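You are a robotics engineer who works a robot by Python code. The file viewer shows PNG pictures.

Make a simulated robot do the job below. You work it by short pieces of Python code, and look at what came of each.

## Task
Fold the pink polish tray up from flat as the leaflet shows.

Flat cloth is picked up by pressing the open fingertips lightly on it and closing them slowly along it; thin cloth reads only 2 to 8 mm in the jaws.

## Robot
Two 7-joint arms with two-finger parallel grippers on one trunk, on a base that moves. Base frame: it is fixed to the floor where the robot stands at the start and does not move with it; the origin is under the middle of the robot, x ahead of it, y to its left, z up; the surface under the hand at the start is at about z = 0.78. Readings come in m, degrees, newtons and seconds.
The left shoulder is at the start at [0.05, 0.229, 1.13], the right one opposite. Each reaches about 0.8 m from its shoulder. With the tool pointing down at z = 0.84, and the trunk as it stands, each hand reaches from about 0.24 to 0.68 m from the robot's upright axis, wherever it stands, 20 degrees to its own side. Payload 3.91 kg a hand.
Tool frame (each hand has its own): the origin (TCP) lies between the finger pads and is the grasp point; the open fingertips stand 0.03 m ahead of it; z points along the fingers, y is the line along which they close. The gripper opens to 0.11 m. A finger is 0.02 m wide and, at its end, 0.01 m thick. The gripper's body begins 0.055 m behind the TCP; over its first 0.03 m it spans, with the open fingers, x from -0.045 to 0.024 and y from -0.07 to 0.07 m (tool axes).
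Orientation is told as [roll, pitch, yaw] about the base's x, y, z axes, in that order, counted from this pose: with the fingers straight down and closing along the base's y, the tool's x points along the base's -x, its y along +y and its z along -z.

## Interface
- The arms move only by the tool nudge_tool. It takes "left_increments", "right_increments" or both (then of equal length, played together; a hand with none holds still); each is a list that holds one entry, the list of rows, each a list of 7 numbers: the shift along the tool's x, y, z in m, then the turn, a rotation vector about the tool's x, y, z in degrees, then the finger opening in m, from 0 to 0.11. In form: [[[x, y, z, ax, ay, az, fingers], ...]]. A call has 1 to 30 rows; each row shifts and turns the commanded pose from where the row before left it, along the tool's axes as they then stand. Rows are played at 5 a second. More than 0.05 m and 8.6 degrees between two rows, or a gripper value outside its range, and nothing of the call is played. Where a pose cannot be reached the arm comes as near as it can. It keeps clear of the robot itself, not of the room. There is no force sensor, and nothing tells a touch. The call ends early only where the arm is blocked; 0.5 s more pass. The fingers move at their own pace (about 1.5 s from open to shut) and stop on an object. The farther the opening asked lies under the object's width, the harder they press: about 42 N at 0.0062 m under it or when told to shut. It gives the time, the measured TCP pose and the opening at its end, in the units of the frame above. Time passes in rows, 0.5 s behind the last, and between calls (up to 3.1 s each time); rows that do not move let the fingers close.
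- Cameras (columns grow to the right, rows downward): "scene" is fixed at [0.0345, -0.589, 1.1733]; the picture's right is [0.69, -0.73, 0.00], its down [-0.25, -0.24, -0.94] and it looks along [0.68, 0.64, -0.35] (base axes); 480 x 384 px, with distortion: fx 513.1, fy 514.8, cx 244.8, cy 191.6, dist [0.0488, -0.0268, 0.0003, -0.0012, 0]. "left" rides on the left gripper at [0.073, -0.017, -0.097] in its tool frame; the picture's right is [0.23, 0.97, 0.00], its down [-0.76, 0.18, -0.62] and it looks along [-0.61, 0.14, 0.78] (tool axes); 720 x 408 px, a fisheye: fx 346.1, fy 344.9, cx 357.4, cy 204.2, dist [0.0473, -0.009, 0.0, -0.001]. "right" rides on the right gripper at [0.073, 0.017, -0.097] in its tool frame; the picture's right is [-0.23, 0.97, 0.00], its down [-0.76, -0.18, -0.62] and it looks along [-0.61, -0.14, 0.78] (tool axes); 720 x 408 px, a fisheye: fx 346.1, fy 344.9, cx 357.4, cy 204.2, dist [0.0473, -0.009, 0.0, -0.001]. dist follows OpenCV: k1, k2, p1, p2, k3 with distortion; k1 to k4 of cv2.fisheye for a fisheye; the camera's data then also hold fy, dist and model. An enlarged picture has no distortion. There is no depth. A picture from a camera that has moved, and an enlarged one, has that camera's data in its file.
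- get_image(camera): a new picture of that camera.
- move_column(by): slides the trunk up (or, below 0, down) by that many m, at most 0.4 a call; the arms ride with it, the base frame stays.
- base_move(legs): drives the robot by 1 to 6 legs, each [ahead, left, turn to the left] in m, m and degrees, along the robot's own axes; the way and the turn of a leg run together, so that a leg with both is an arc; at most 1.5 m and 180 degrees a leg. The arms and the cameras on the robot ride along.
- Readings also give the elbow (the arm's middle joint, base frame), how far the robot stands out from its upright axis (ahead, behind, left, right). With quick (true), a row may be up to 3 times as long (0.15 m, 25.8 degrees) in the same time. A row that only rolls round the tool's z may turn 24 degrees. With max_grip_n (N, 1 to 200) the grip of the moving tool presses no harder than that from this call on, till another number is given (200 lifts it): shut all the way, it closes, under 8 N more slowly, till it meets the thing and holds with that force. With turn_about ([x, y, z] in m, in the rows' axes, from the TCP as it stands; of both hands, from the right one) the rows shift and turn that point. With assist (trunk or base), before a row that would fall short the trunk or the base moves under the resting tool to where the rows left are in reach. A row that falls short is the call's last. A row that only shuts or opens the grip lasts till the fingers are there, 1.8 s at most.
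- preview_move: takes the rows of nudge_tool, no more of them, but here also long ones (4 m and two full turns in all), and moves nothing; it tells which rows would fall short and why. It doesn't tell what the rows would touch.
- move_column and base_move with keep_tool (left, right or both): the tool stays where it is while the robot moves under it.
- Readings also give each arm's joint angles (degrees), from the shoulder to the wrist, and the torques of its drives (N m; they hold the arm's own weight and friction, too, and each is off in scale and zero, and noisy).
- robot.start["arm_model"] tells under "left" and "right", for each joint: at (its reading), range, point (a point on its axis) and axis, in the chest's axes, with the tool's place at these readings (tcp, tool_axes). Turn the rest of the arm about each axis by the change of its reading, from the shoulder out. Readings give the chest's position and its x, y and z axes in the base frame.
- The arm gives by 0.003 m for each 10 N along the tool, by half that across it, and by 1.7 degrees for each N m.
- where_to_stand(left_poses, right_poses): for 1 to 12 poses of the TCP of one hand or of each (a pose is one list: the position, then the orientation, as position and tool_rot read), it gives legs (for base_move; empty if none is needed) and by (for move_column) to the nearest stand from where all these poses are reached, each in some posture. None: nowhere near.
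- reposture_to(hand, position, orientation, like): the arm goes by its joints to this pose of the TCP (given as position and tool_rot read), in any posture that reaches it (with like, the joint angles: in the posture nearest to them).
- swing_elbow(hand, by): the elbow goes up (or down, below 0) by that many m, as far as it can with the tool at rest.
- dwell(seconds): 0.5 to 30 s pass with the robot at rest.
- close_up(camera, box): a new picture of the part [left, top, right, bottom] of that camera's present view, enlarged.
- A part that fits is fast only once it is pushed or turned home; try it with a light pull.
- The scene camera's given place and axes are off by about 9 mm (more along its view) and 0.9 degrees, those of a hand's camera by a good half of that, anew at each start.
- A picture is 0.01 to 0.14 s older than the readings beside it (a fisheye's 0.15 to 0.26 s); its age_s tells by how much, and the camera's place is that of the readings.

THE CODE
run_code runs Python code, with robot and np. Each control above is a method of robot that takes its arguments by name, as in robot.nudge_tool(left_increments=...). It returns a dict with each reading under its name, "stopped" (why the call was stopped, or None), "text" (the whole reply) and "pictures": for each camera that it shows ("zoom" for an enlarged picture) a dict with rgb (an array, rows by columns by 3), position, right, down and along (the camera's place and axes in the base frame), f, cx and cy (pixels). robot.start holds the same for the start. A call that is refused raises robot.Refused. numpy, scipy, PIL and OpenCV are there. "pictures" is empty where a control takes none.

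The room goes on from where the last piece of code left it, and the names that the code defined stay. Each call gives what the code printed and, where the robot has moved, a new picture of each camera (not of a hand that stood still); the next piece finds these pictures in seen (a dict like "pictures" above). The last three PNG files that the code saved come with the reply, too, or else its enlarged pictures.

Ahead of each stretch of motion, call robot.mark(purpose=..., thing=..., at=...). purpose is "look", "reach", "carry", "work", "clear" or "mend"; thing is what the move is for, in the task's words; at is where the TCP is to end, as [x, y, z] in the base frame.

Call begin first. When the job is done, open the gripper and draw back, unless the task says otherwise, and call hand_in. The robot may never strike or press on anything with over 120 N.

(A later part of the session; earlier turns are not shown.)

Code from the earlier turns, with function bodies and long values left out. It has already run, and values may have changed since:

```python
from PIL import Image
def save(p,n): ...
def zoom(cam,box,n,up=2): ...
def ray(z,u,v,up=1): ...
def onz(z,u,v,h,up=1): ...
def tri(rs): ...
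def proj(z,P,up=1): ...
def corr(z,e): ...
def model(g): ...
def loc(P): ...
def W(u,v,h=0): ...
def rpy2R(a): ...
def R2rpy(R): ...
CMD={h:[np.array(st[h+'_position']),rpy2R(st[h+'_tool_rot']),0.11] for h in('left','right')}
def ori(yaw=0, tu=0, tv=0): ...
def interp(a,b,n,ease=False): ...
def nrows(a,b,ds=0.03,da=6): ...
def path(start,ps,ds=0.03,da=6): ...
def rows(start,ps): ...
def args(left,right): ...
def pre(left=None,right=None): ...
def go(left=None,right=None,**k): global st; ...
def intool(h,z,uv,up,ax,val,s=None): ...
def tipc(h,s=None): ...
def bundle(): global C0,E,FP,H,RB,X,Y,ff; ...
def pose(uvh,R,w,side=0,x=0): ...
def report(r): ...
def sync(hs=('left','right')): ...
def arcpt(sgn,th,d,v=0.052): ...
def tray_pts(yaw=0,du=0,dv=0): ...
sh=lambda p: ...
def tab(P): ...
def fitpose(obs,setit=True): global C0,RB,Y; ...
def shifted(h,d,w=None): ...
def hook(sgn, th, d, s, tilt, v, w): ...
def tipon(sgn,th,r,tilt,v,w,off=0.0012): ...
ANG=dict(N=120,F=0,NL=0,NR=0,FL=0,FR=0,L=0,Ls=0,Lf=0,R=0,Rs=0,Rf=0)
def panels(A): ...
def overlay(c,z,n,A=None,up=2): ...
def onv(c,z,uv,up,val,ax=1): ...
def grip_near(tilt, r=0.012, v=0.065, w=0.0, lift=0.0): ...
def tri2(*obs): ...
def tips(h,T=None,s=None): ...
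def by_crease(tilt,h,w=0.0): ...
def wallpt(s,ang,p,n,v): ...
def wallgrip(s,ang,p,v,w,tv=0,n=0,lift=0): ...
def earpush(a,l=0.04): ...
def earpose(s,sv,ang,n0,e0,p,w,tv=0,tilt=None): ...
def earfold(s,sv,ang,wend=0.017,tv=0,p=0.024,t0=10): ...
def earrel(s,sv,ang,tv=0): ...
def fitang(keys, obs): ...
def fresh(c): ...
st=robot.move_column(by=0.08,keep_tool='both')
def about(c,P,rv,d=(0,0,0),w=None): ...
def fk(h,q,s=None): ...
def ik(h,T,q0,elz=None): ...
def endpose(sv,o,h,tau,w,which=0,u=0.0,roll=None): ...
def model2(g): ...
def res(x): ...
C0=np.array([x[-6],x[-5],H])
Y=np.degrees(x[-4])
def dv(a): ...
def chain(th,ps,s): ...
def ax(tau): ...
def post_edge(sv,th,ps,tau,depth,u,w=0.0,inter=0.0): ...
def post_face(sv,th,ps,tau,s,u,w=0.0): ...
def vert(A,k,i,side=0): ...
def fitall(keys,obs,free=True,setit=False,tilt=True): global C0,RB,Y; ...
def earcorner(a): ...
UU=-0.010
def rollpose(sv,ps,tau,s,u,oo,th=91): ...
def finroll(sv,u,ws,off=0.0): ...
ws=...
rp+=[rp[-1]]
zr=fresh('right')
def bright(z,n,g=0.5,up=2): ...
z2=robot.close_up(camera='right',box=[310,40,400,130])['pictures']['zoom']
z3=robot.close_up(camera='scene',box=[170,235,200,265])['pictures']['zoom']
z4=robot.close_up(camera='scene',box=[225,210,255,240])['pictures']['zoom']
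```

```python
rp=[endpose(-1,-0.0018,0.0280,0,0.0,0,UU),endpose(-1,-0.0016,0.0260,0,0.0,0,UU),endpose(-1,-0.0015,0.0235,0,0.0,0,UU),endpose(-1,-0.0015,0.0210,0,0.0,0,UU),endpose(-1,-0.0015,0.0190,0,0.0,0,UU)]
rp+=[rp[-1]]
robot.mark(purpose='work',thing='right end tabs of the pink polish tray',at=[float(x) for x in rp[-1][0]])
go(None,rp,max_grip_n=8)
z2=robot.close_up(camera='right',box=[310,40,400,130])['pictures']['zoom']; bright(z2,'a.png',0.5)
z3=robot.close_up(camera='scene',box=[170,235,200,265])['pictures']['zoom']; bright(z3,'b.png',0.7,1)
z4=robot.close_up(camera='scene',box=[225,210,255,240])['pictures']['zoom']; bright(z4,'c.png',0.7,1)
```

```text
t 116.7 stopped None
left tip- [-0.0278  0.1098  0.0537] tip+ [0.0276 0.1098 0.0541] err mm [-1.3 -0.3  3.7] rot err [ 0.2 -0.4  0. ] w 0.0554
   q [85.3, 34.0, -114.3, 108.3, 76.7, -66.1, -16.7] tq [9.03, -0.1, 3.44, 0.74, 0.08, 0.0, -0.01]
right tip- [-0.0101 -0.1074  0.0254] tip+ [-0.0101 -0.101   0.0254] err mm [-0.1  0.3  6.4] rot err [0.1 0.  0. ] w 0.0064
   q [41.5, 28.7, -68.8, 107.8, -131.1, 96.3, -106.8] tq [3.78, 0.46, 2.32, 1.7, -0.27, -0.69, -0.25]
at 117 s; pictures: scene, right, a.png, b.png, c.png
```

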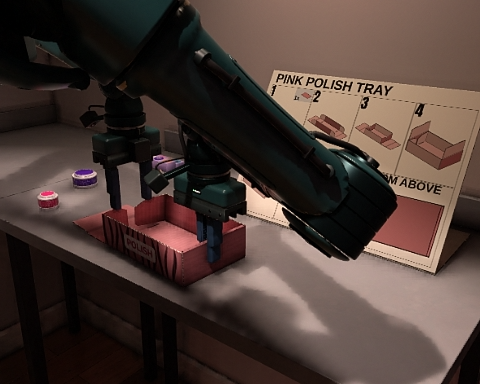

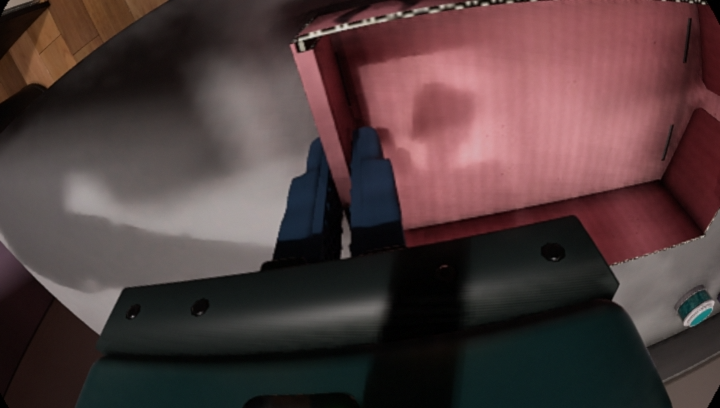

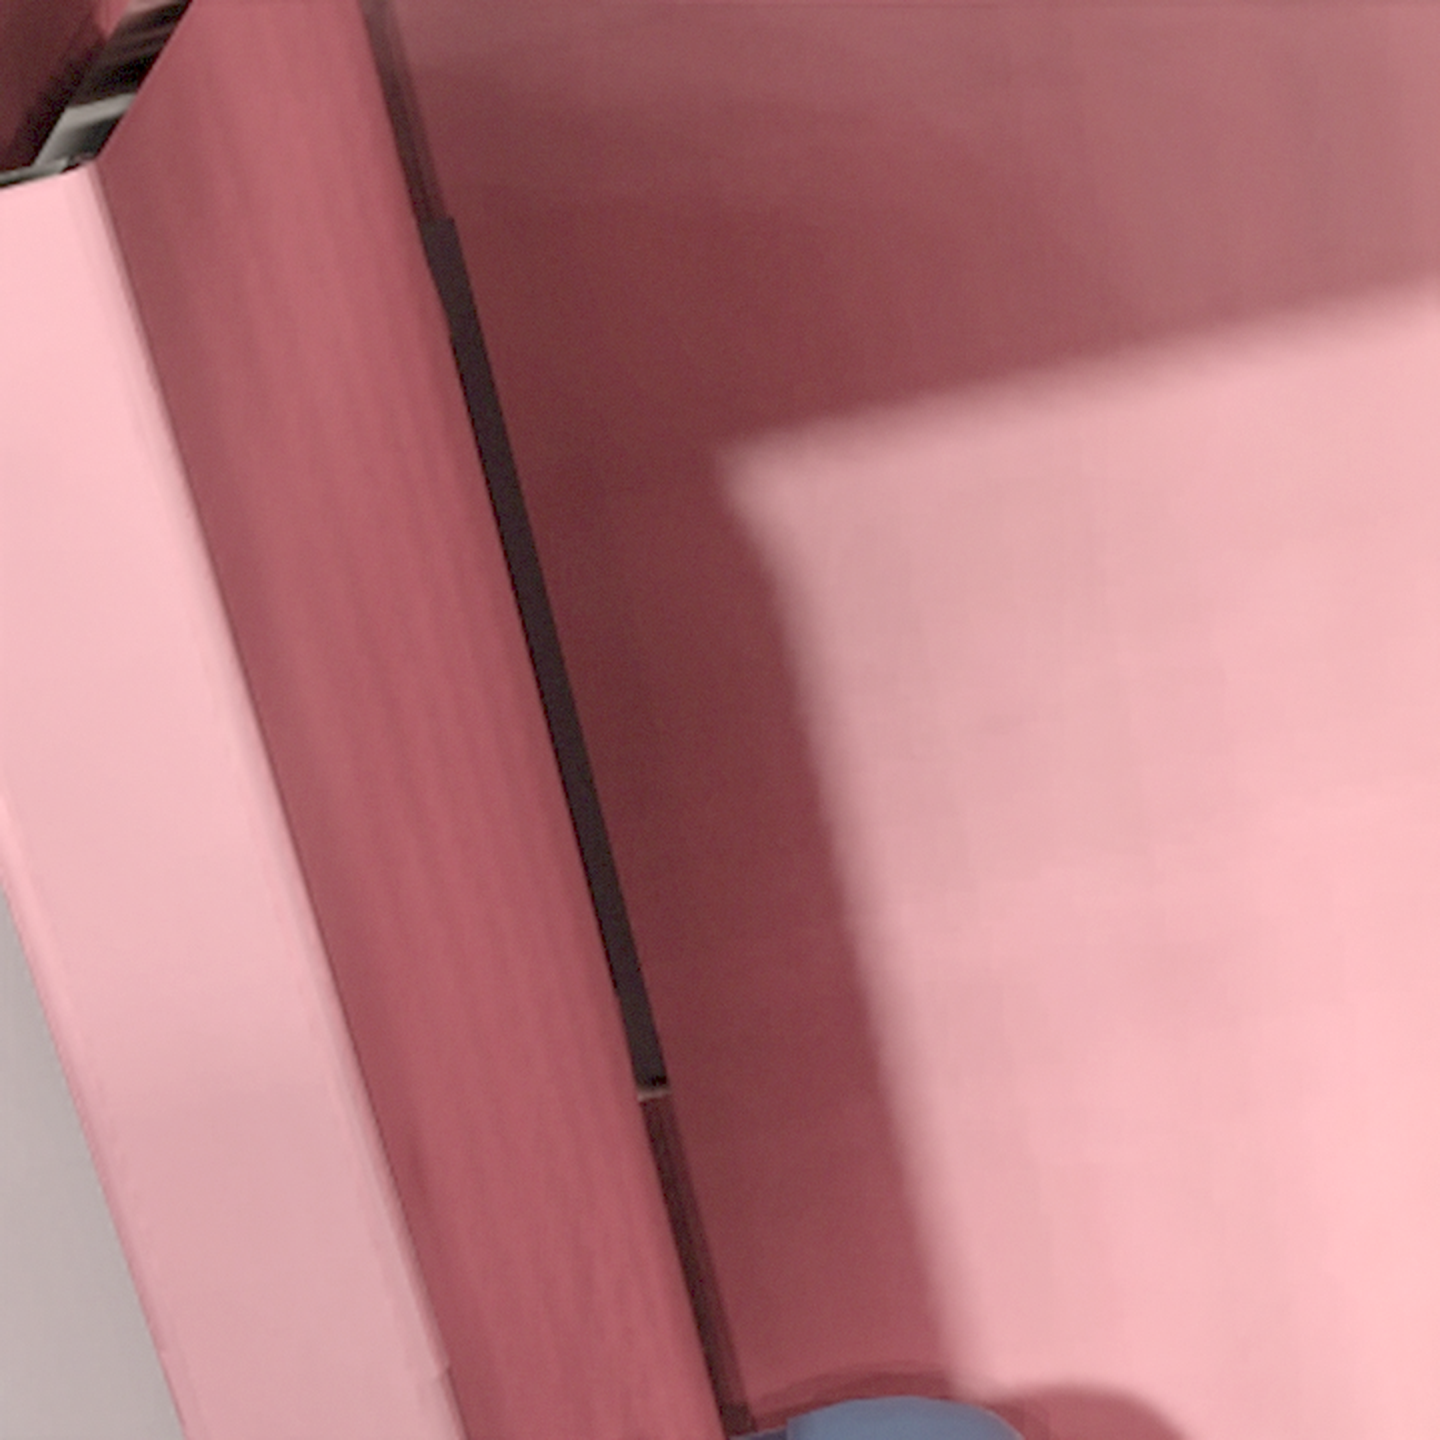

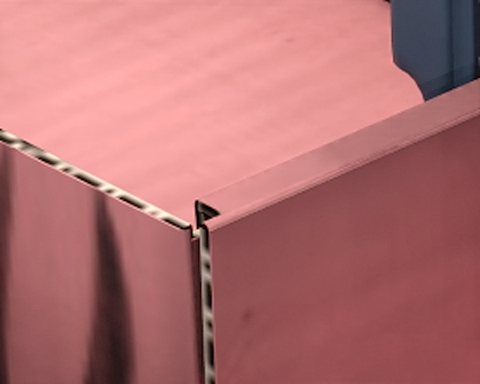

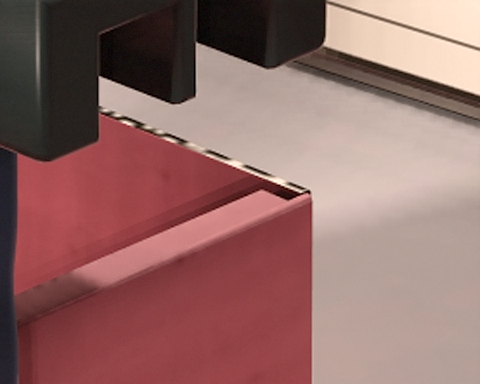

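```python
rp=[endpose(-1,-0.0018,0.0235,0,0.0,0,UU),endpose(-1,-0.0025,0.0245,0,0.011,0,UU),endpose(-1,-0.0030,0.0245,0,0.015,0,UU)]
lp=[CMD['left'],pose((0.001,0.110,0.055),ori(-90),0.056),pose((0.001,0.113,0.0615),ori(-90),0.056),pose((0.001,0.124,0.061),ori(-90),0.056),pose((0.001,0.129,0.050),ori(-90),0.056),pose((0.001,0.128,0.040),ori(-90),0.056)]
lp+=[lp[-1]]
robot.mark(purpose='reach',thing='left ears of the pink polish tray',at=[float(x) for x in lp[-1][0]])
go(lp,rp)
z2=robot.close_up(camera='right',box=[270,10,410,140])['pictures']['zoom']; bright(z2,'a.png',0.6)
zs=zoom('scene',[60,150,300,310],'b.png',up=2)
zl=fresh('left'); Image.fromarray(zl['rgb']).resize((1440,816),Image.LANCZOS).save('c.png')
```

```text
t 118.3 stopped None
left tip- [-0.0292  0.1289  0.0401] tip+ [0.0266 0.129  0.0401] err mm [-2.3  0.9  0.1] rot err [0.1 0.  0.1] w 0.0558
   q [83.8, 36.5, -115.0, 107.8, 75.2, -64.8, -19.0] tq [11.71, -0.08, 5.65, 0.52, -0.04, -0.02, -0.05]
right tip- [-0.0083 -0.1108  0.0247] tip+ [-0.0084 -0.096   0.0247] err mm [ 1.6 -0.4  0.2] rot err [ 0.1 -0.1  0. ] w 0.0148
   q [41.6, 28.5, -69.0, 107.8, -131.3, 96.3, -106.4] tq [6.33, 1.21, 4.26, 4.9, -0.02, -0.12, -0.01]
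at 118 s; pictures: scene, right, left, a.png, b.png, c.png
```

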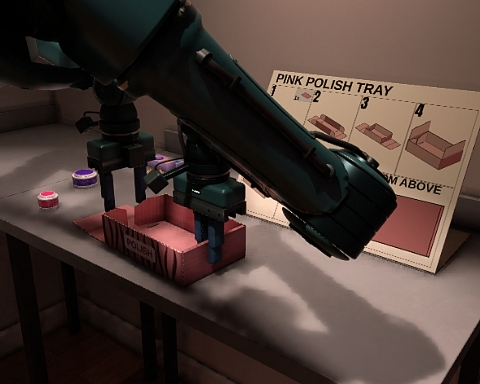

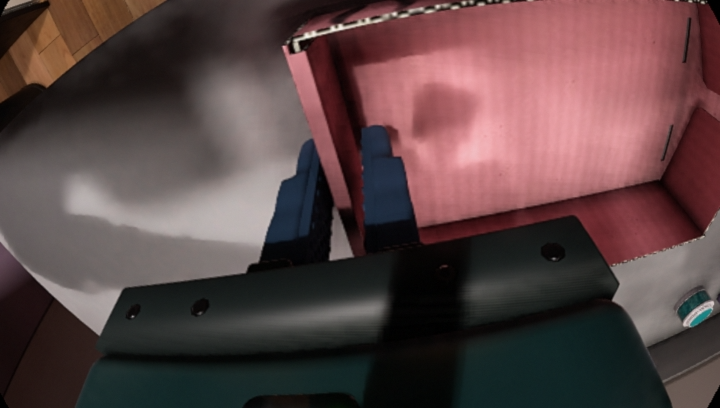

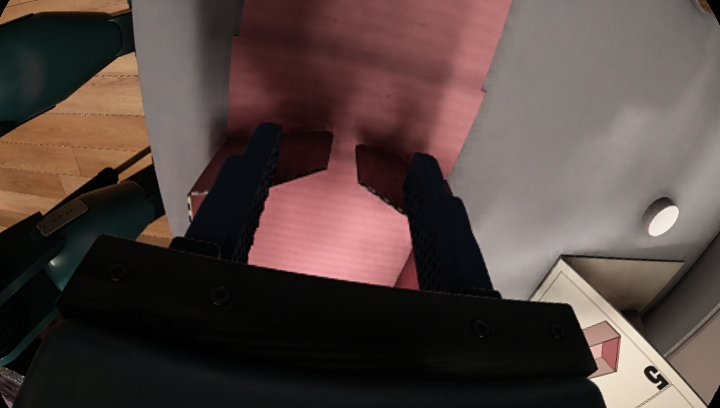

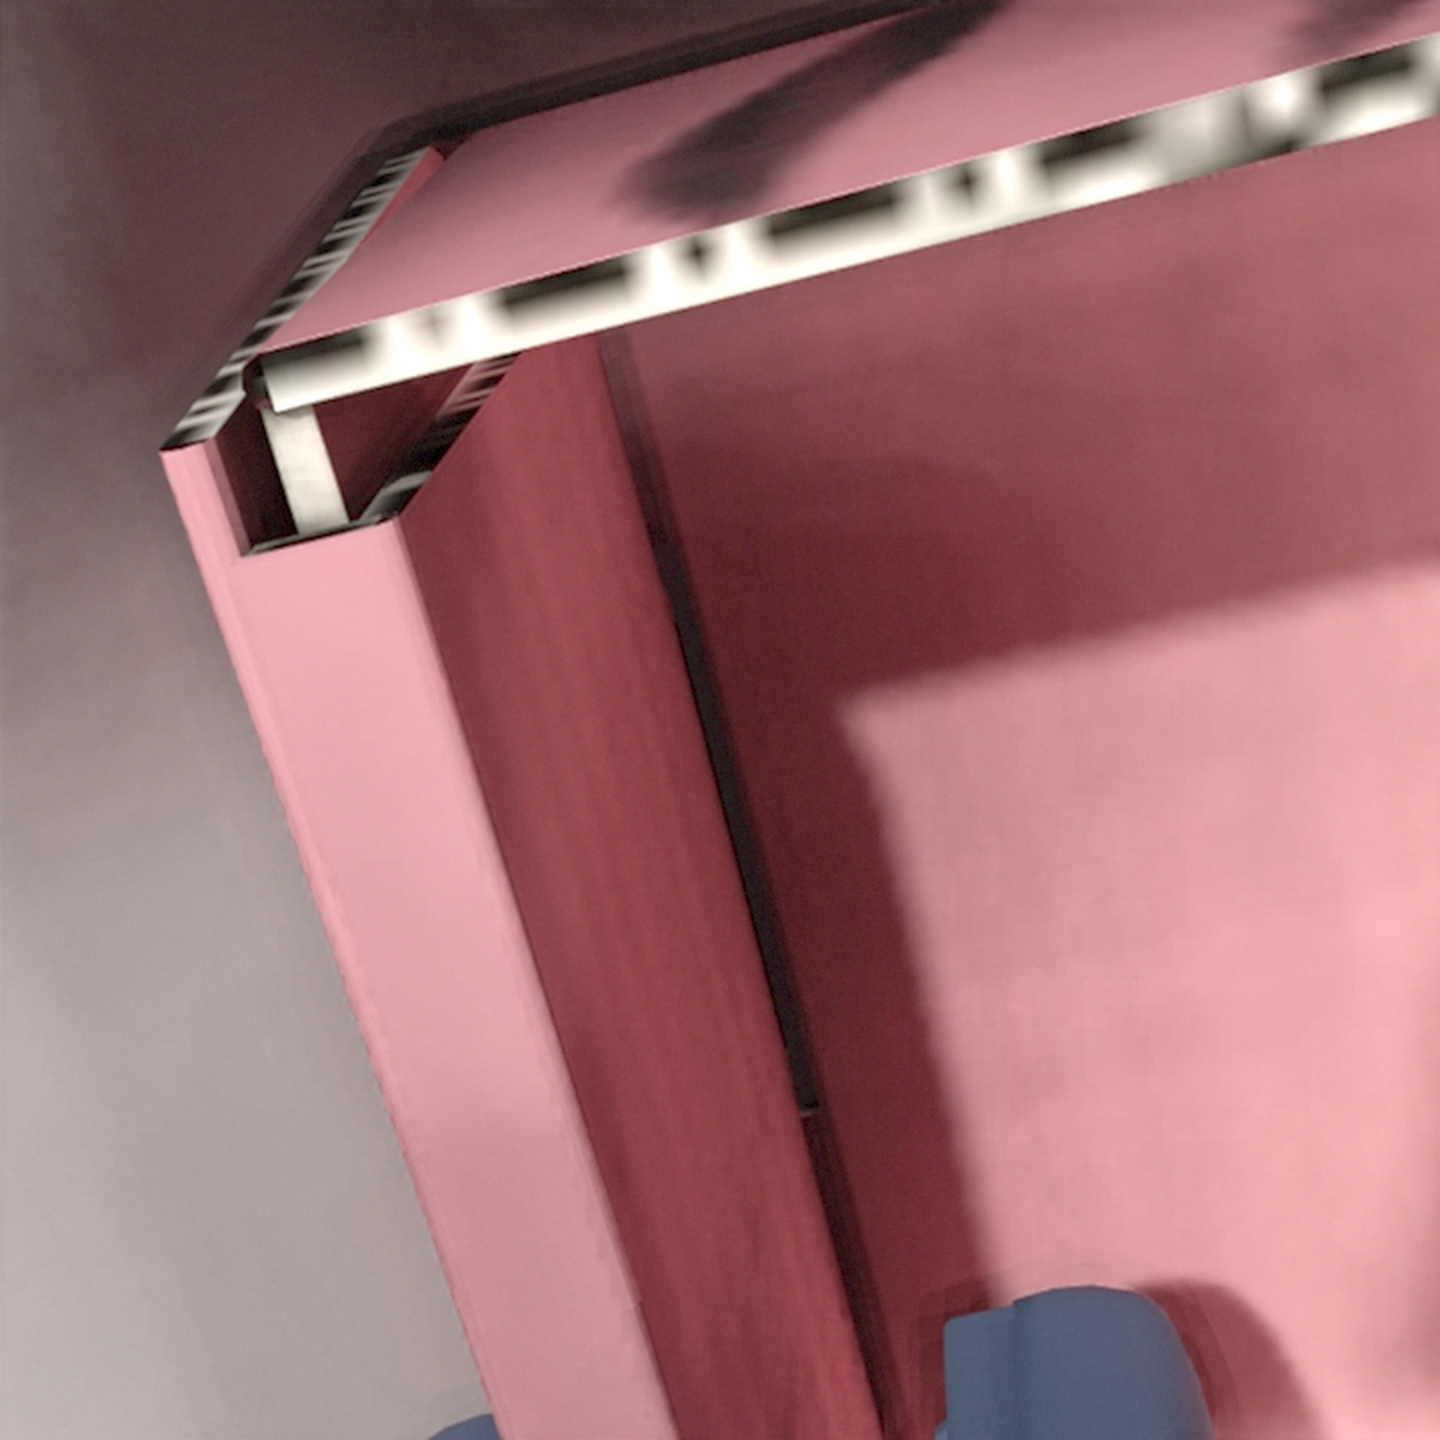

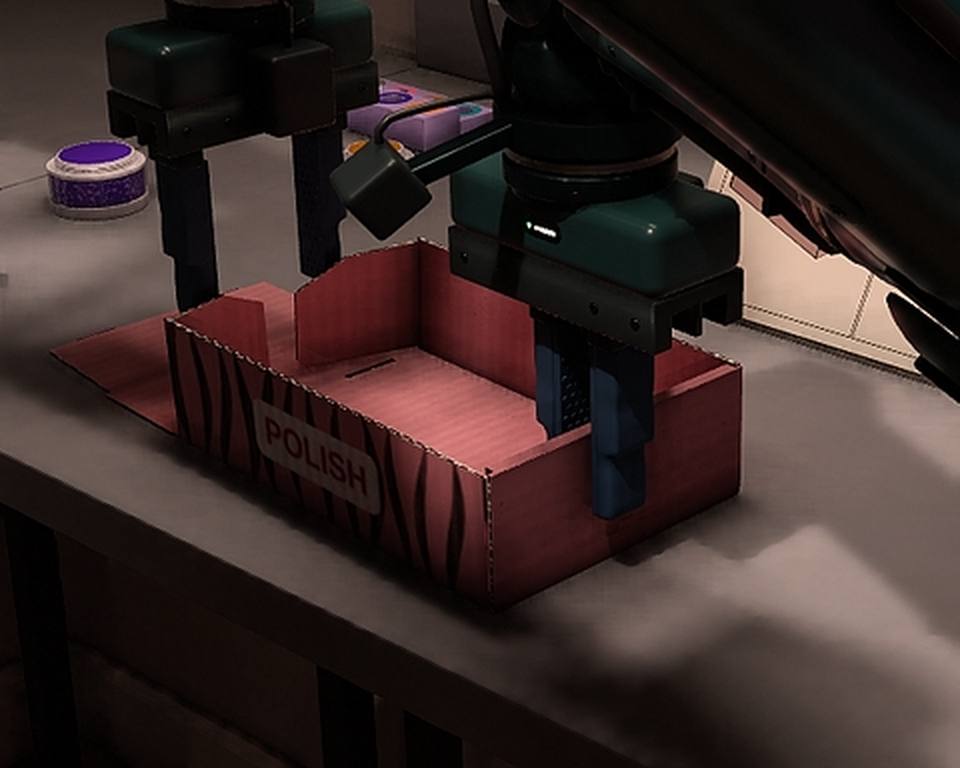

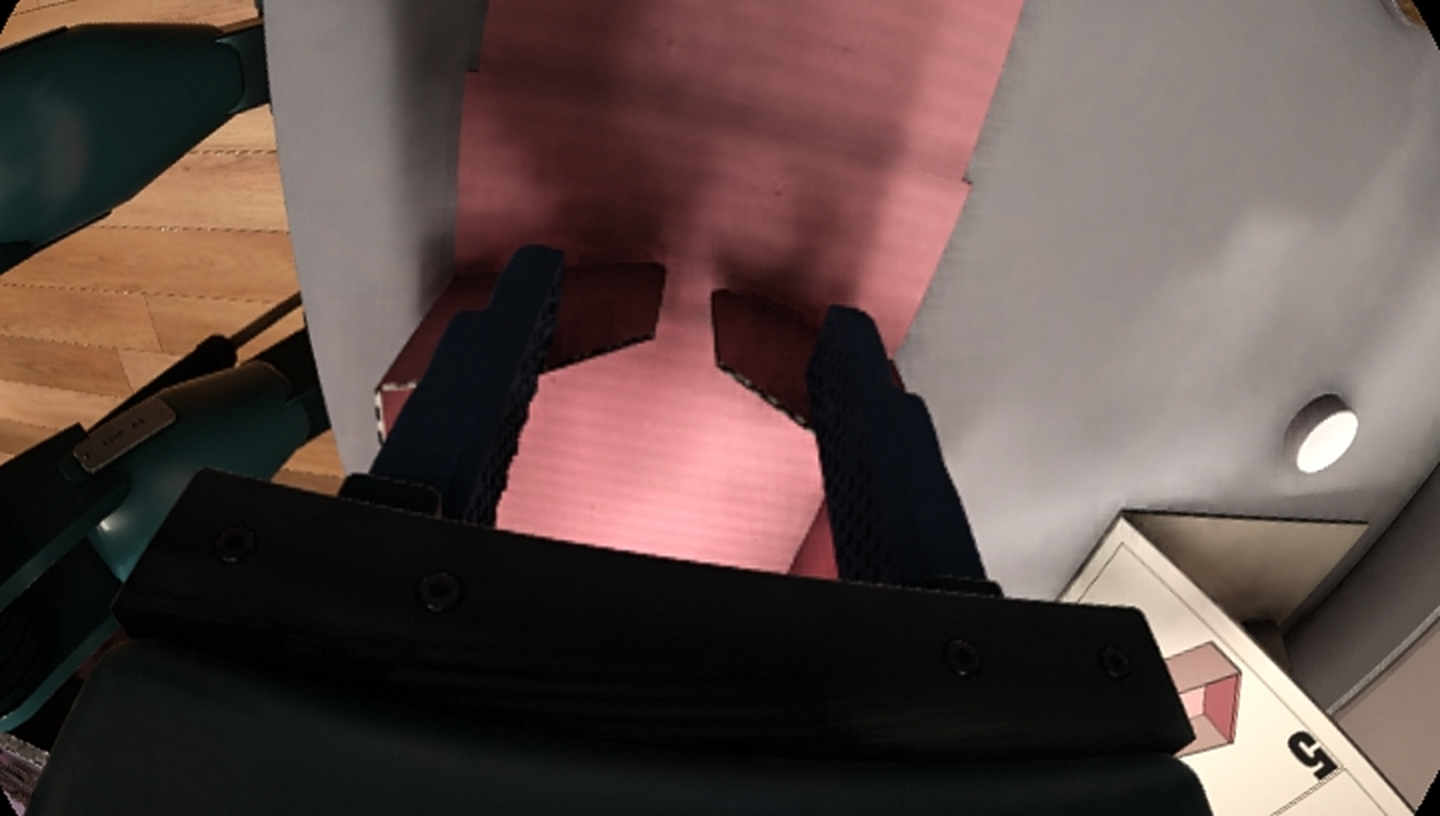

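```python
ANG.update(N=87,F=87,R=90,Rs=88,Rf=92,NR=90,FR=90)
zr=fresh('right'); Image.fromarray(zr['rgb']).resize((1440,816),Image.LANCZOS).save('a.png')
obs=[('scene',zs,2,3,[('N',1,0,(487,477)),('N',2,0,(166,319)),('R',0,-1,(494,609)),('R',3,-1,(739,492)),('R',2,-1,(741,365)),('F',2,0,(420,239)),('FL',3,0,(296,291)),('NL',3,0,(264,303)),('Lf',1,0,(50,353))]),
('left',zl,2,2,[('NL',1,0,(378,390)),('NL',3,0,(655,337)),('NL',4,0,(665,270)),('FL',3,0,(718,367)),('FL',4,0,(712,295)),('L',1,1,(467,71)),('L',2,1,(971,182))])]
x=fitall(['N','F','NL','FL'],obs,setit=True)
print(C0,Y)
overlay('right',zr,'b.png',up=2)
for k in('NL','FL'): print(k,panels(ANG)[k].round(4))
report(st)
```

```text
shift mm/deg [-0.3 -0.7 -0.6 -0.4  0.2  0.3] {'N': 88.7, 'F': 87.5, 'NL': 73.4, 'FL': 77.5}
[-1.5 -0.9 -1.3  0.6  0.   1.2 -0.8  0.2 -0.8  0.2 -2.5  0.7 -1.5  1.9 -2.3  1.  -1.9  2.3  1.   1.3  0.   0.2  0.8  0.4  1.2  0.6  0.8  0.6 -1.2  0.4  1.6
  0.1]
[0.529  0.0523 0.7801] 1.1320838552973744
NL [[-0.066   0.104   0.0018]
 [-0.0673  0.104   0.0555]
 [-0.0324  0.1144  0.0539]
 [-0.0081  0.1215  0.0409]
 [-0.0073  0.1215  0.0074]
 [-0.011   0.1204  0.0033]]
FL [[0.0661 0.104  0.0018]
 [0.0684 0.104  0.0554]
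 [0.0329 0.1119 0.0546]
 [0.0078 0.1173 0.0421]
 [0.0064 0.1173 0.0086]
 [0.0101 0.1165 0.0044]]
t 118.3 stopped None
left tip- [-0.0282  0.1297  0.0401] tip+ [0.0276 0.1295 0.0401] err mm [-2.3  0.9  0.1] rot err [ 0.1 -0.   0.1] w 0.0558
   q [83.8, 36.5, -115.0, 107.8, 75.2, -64.8, -19.0] tq [11.71, -0.08, 5.65, 0.52, -0.04, -0.02, -0.05]
right tip- [-0.0086 -0.1101  0.0247] tip+ [-0.0085 -0.0953  0.0247] err mm [ 1.6 -0.4  0.2] rot err [ 0.1 -0.1  0. ] w 0.0148
   q [41.6, 28.5, -69.0, 107.8, -131.3, 96.3, -106.4] tq [6.33, 1.21, 4.26, 4.9, -0.02, -0.12, -0.01]
at 118 s; pictures: a.png, b.png
```

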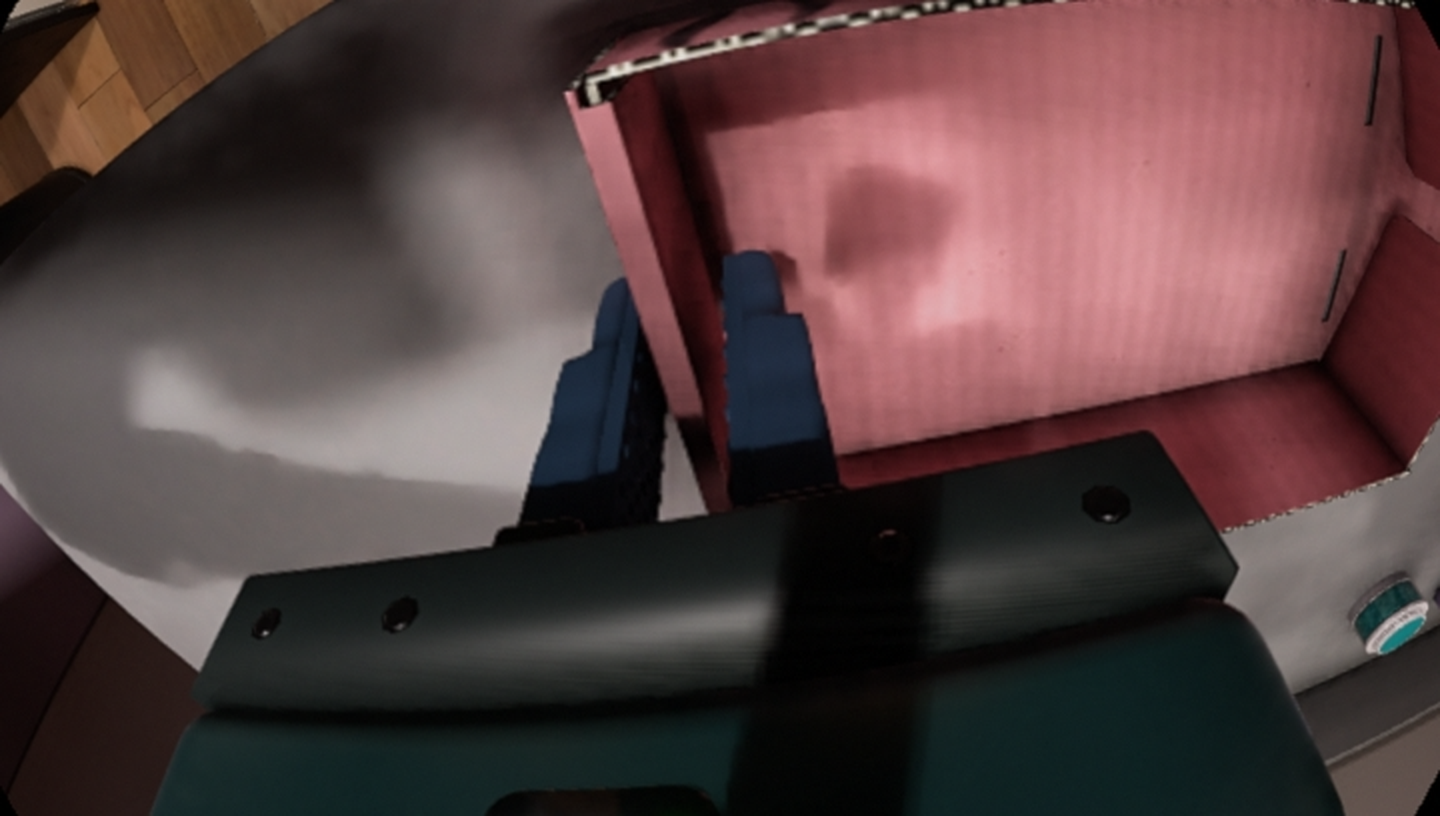

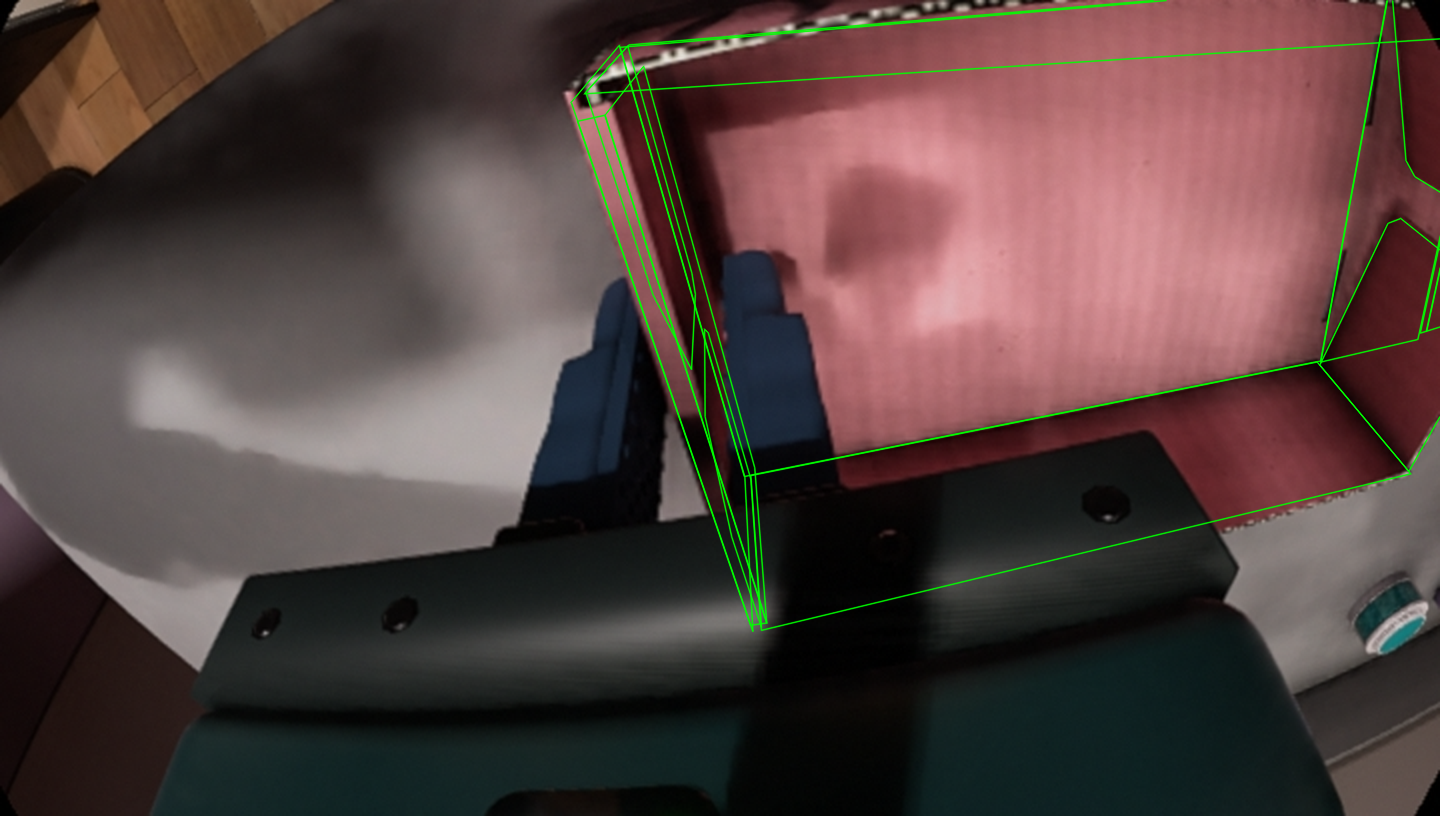

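```python
rp=[endpose(-1,-0.0028,0.016,0,0.0115,0,UU),endpose(-1,-0.0028,0.014,0,0.0,0,UU)]
LU=0.0022
lp=[CMD['left'],pose((LU,0.126,0.040),ori(-90),0.056)]
for v,w in [(0.119,.056),(0.110,.056),(0.101,.056),(0.093,.062),(0.087,.071),(0.083,.081),(0.080,.091),(0.079,.100),(0.078,.106),(0.078,.106),(0.078,.106),(0.078,.106)]:
    lp.append(pose((LU,v,0.040),ori(-90),w))
print(robot.preview_move(**args(lp,rp))['text'])
robot.mark(purpose='work',thing='left ears of the pink polish tray',at=[float(x) for x in lp[-1][0]])
go(lp,rp,max_grip_n=30)
zs=zoom('scene',[60,150,300,310],'a.png',up=2)
zr=fresh('right'); Image.fromarray(zr['rgb']).resize((1440,816),Image.LANCZOS).save('b.png')
zl=fresh('left'); Image.fromarray(zl['rgb']).resize((1440,816),Image.LANCZOS).save('c.png')
```

```text
every row is in reach
t 121.1 stopped None
left tip- [-0.0528  0.0792  0.0399] tip+ [0.0526 0.0797 0.0397] err mm [-2.3  1.1 -0.2] rot err [0.6 0.1 0.3] w 0.1054
   q [82.1, 28.3, -112.8, 104.9, 75.4, -67.2, -13.2] tq [11.62, -1.43, 6.43, 1.65, 0.17, 0.57, 0.03]
right tip- [-0.0103 -0.1062  0.0156] tip+ [-0.0103 -0.1005  0.0156] err mm [-0.2 -0.1  1.6] rot err [-0.   0.2  0.1] w 0.0057
   q [41.2, 28.6, -69.5, 106.9, -131.6, 95.1, -107.0] tq [5.1, -0.16, 2.59, 2.84, -0.16, -0.43, -0.04]
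at 121 s; pictures: scene, right, left, a.png, b.png, c.png
```

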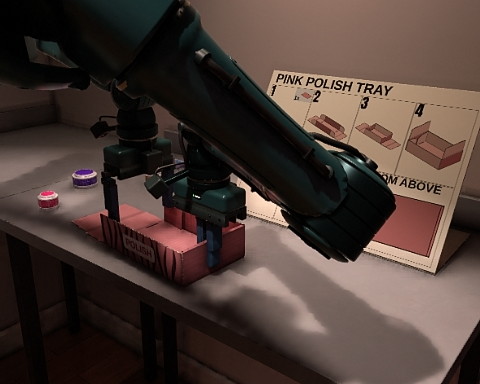

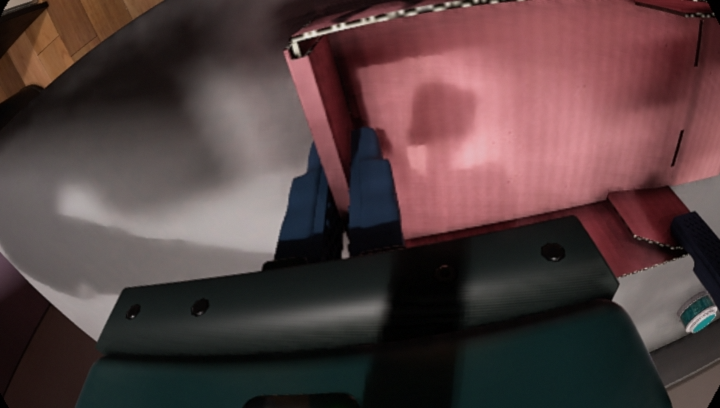

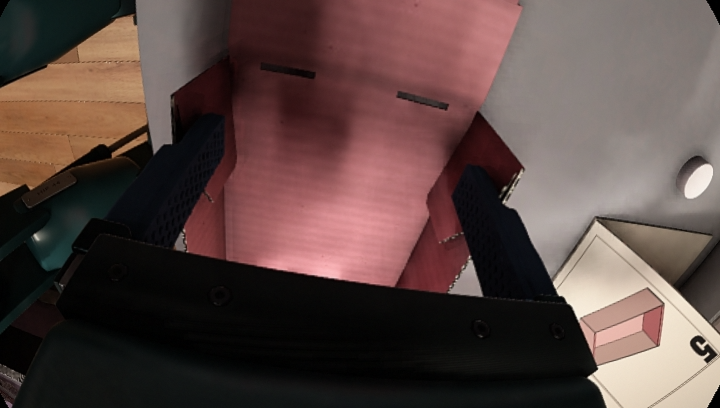

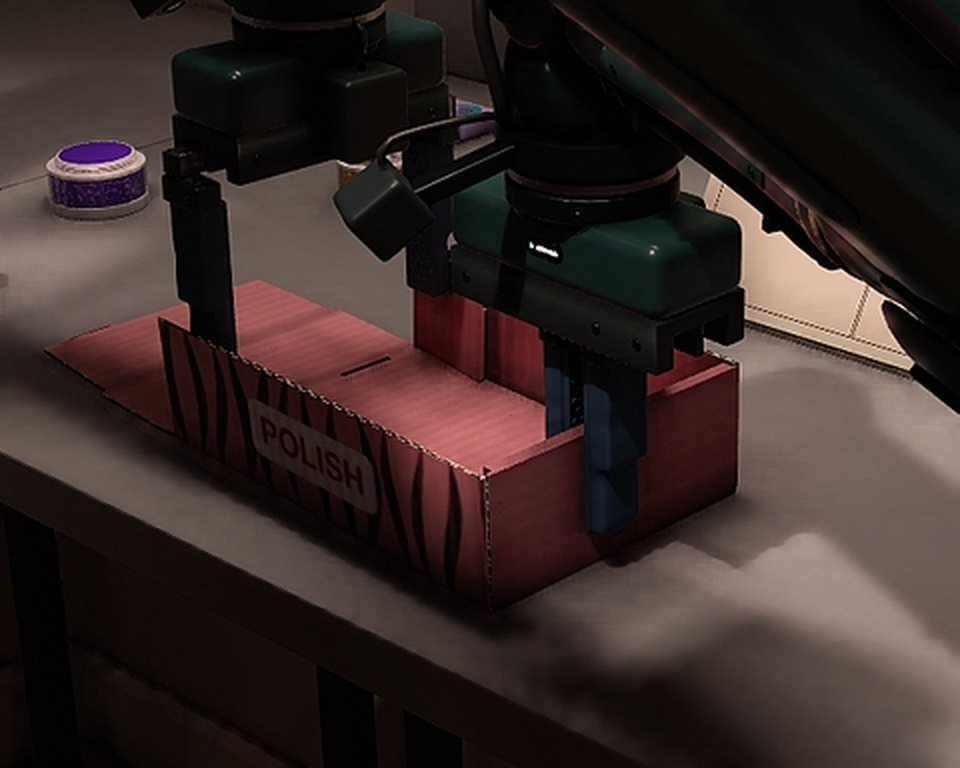

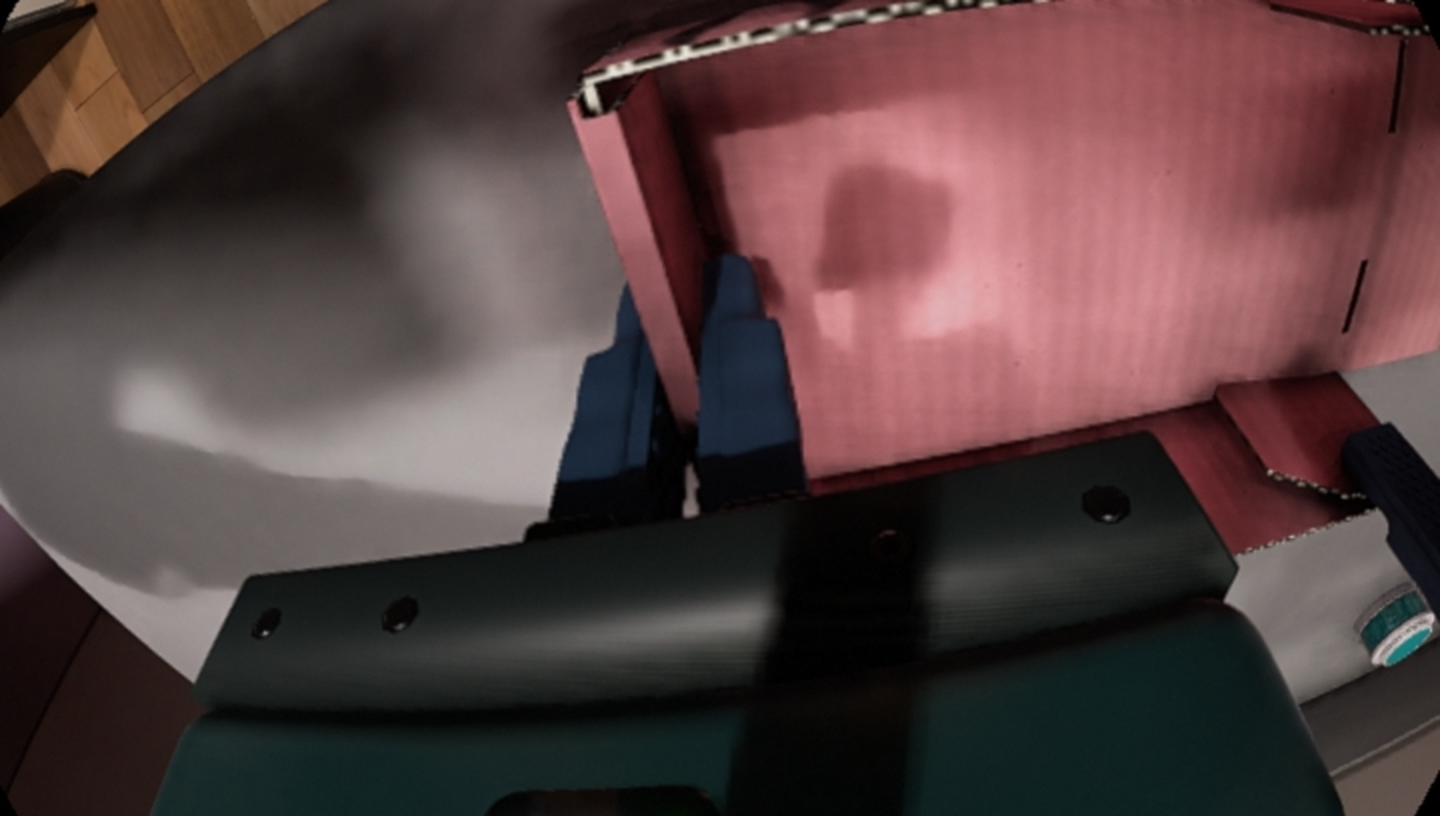

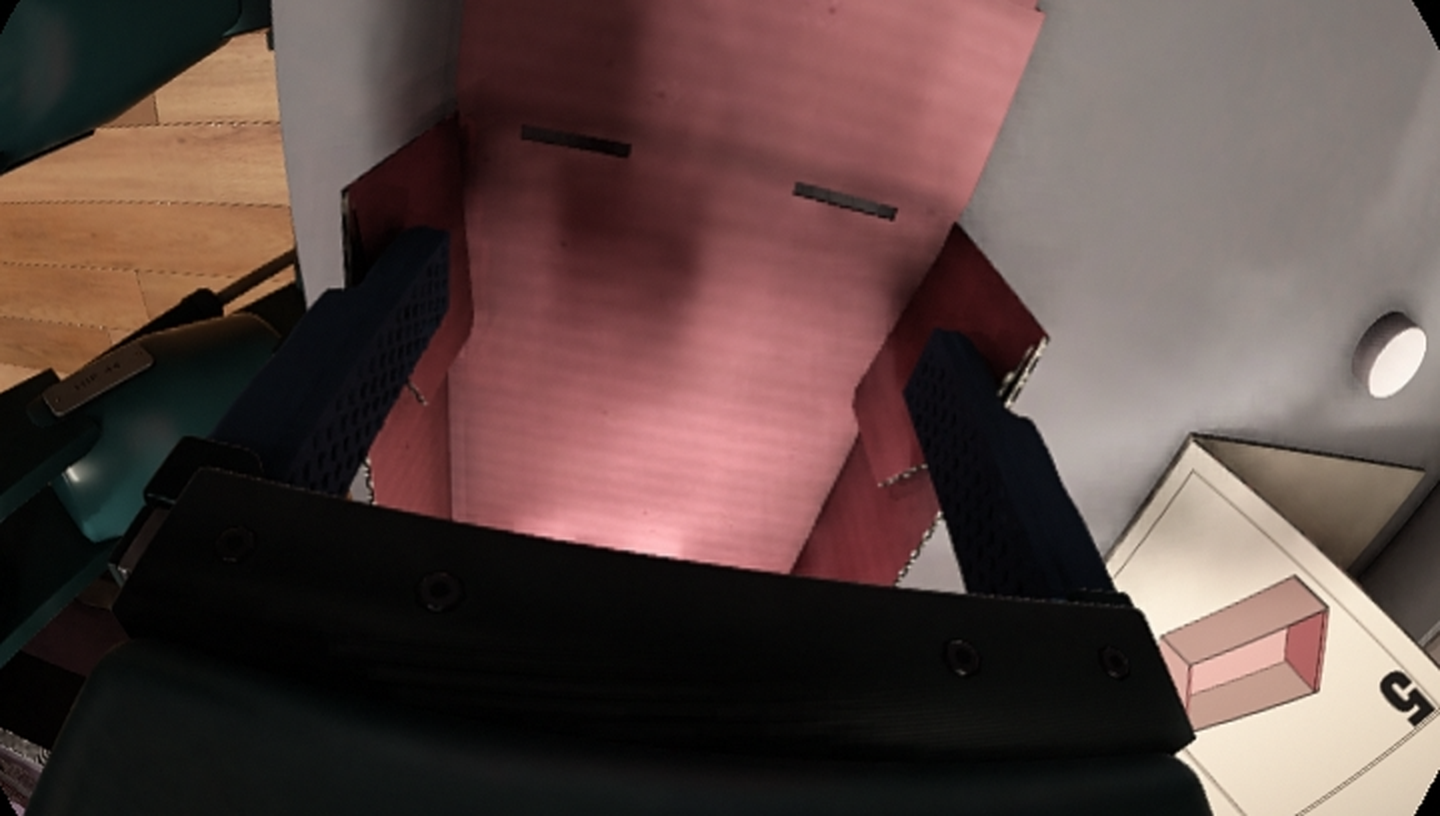

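```python
lp=[pose((LU,v,h),ori(yw),w) for v,h,w,yw in [(0.080,.040,.093,-90),(0.084,.041,.079,-90),(0.091,.043,.066,-90),(0.101,.046,.056,-90),(0.113,.051,.048,-90),(0.124,.061,.040,-88),(0.133,.074,.030,-84)]]
lp+=[lp[-1]]
robot.mark(purpose='clear',thing='left ears of the pink polish tray',at=[float(x) for x in lp[-1][0]])
go(lp,None)
zs=zoom('scene',[60,150,300,310],'a.png',up=2)
zr=fresh('right'); Image.fromarray(zr['rgb']).resize((1440,816),Image.LANCZOS).save('b.png')
zl=fresh('left'); Image.fromarray(zl['rgb']).resize((1440,816),Image.LANCZOS).save('c.png')
```

```text
t 123.3 stopped None
left tip- [-0.0189  0.1323  0.0737] tip+ [0.0176 0.1363 0.0737] err mm [-2.9  1.3 -0.3] rot err [ 0.1 -0.1  0.2] w 0.0368
   q [87.1, 39.2, -112.6, 111.5, 78.2, -68.4, -13.2] tq [11.02, 0.98, 5.69, 0.92, -0.07, 0.0, 0.02]
right tip- [-0.0101 -0.1061  0.0156] tip+ [-0.0101 -0.1004  0.0156] err mm [-0.1 -0.1  1.6] rot err [ 0.1  0.1 -0.1] w 0.0057
   q [41.2, 28.6, -69.5, 107.0, -131.5, 95.2, -106.9] tq [5.27, 0.42, 2.65, 2.84, -0.05, -0.31, -0.15]
at 123 s; pictures: scene, left, a.png, b.png, c.png
```

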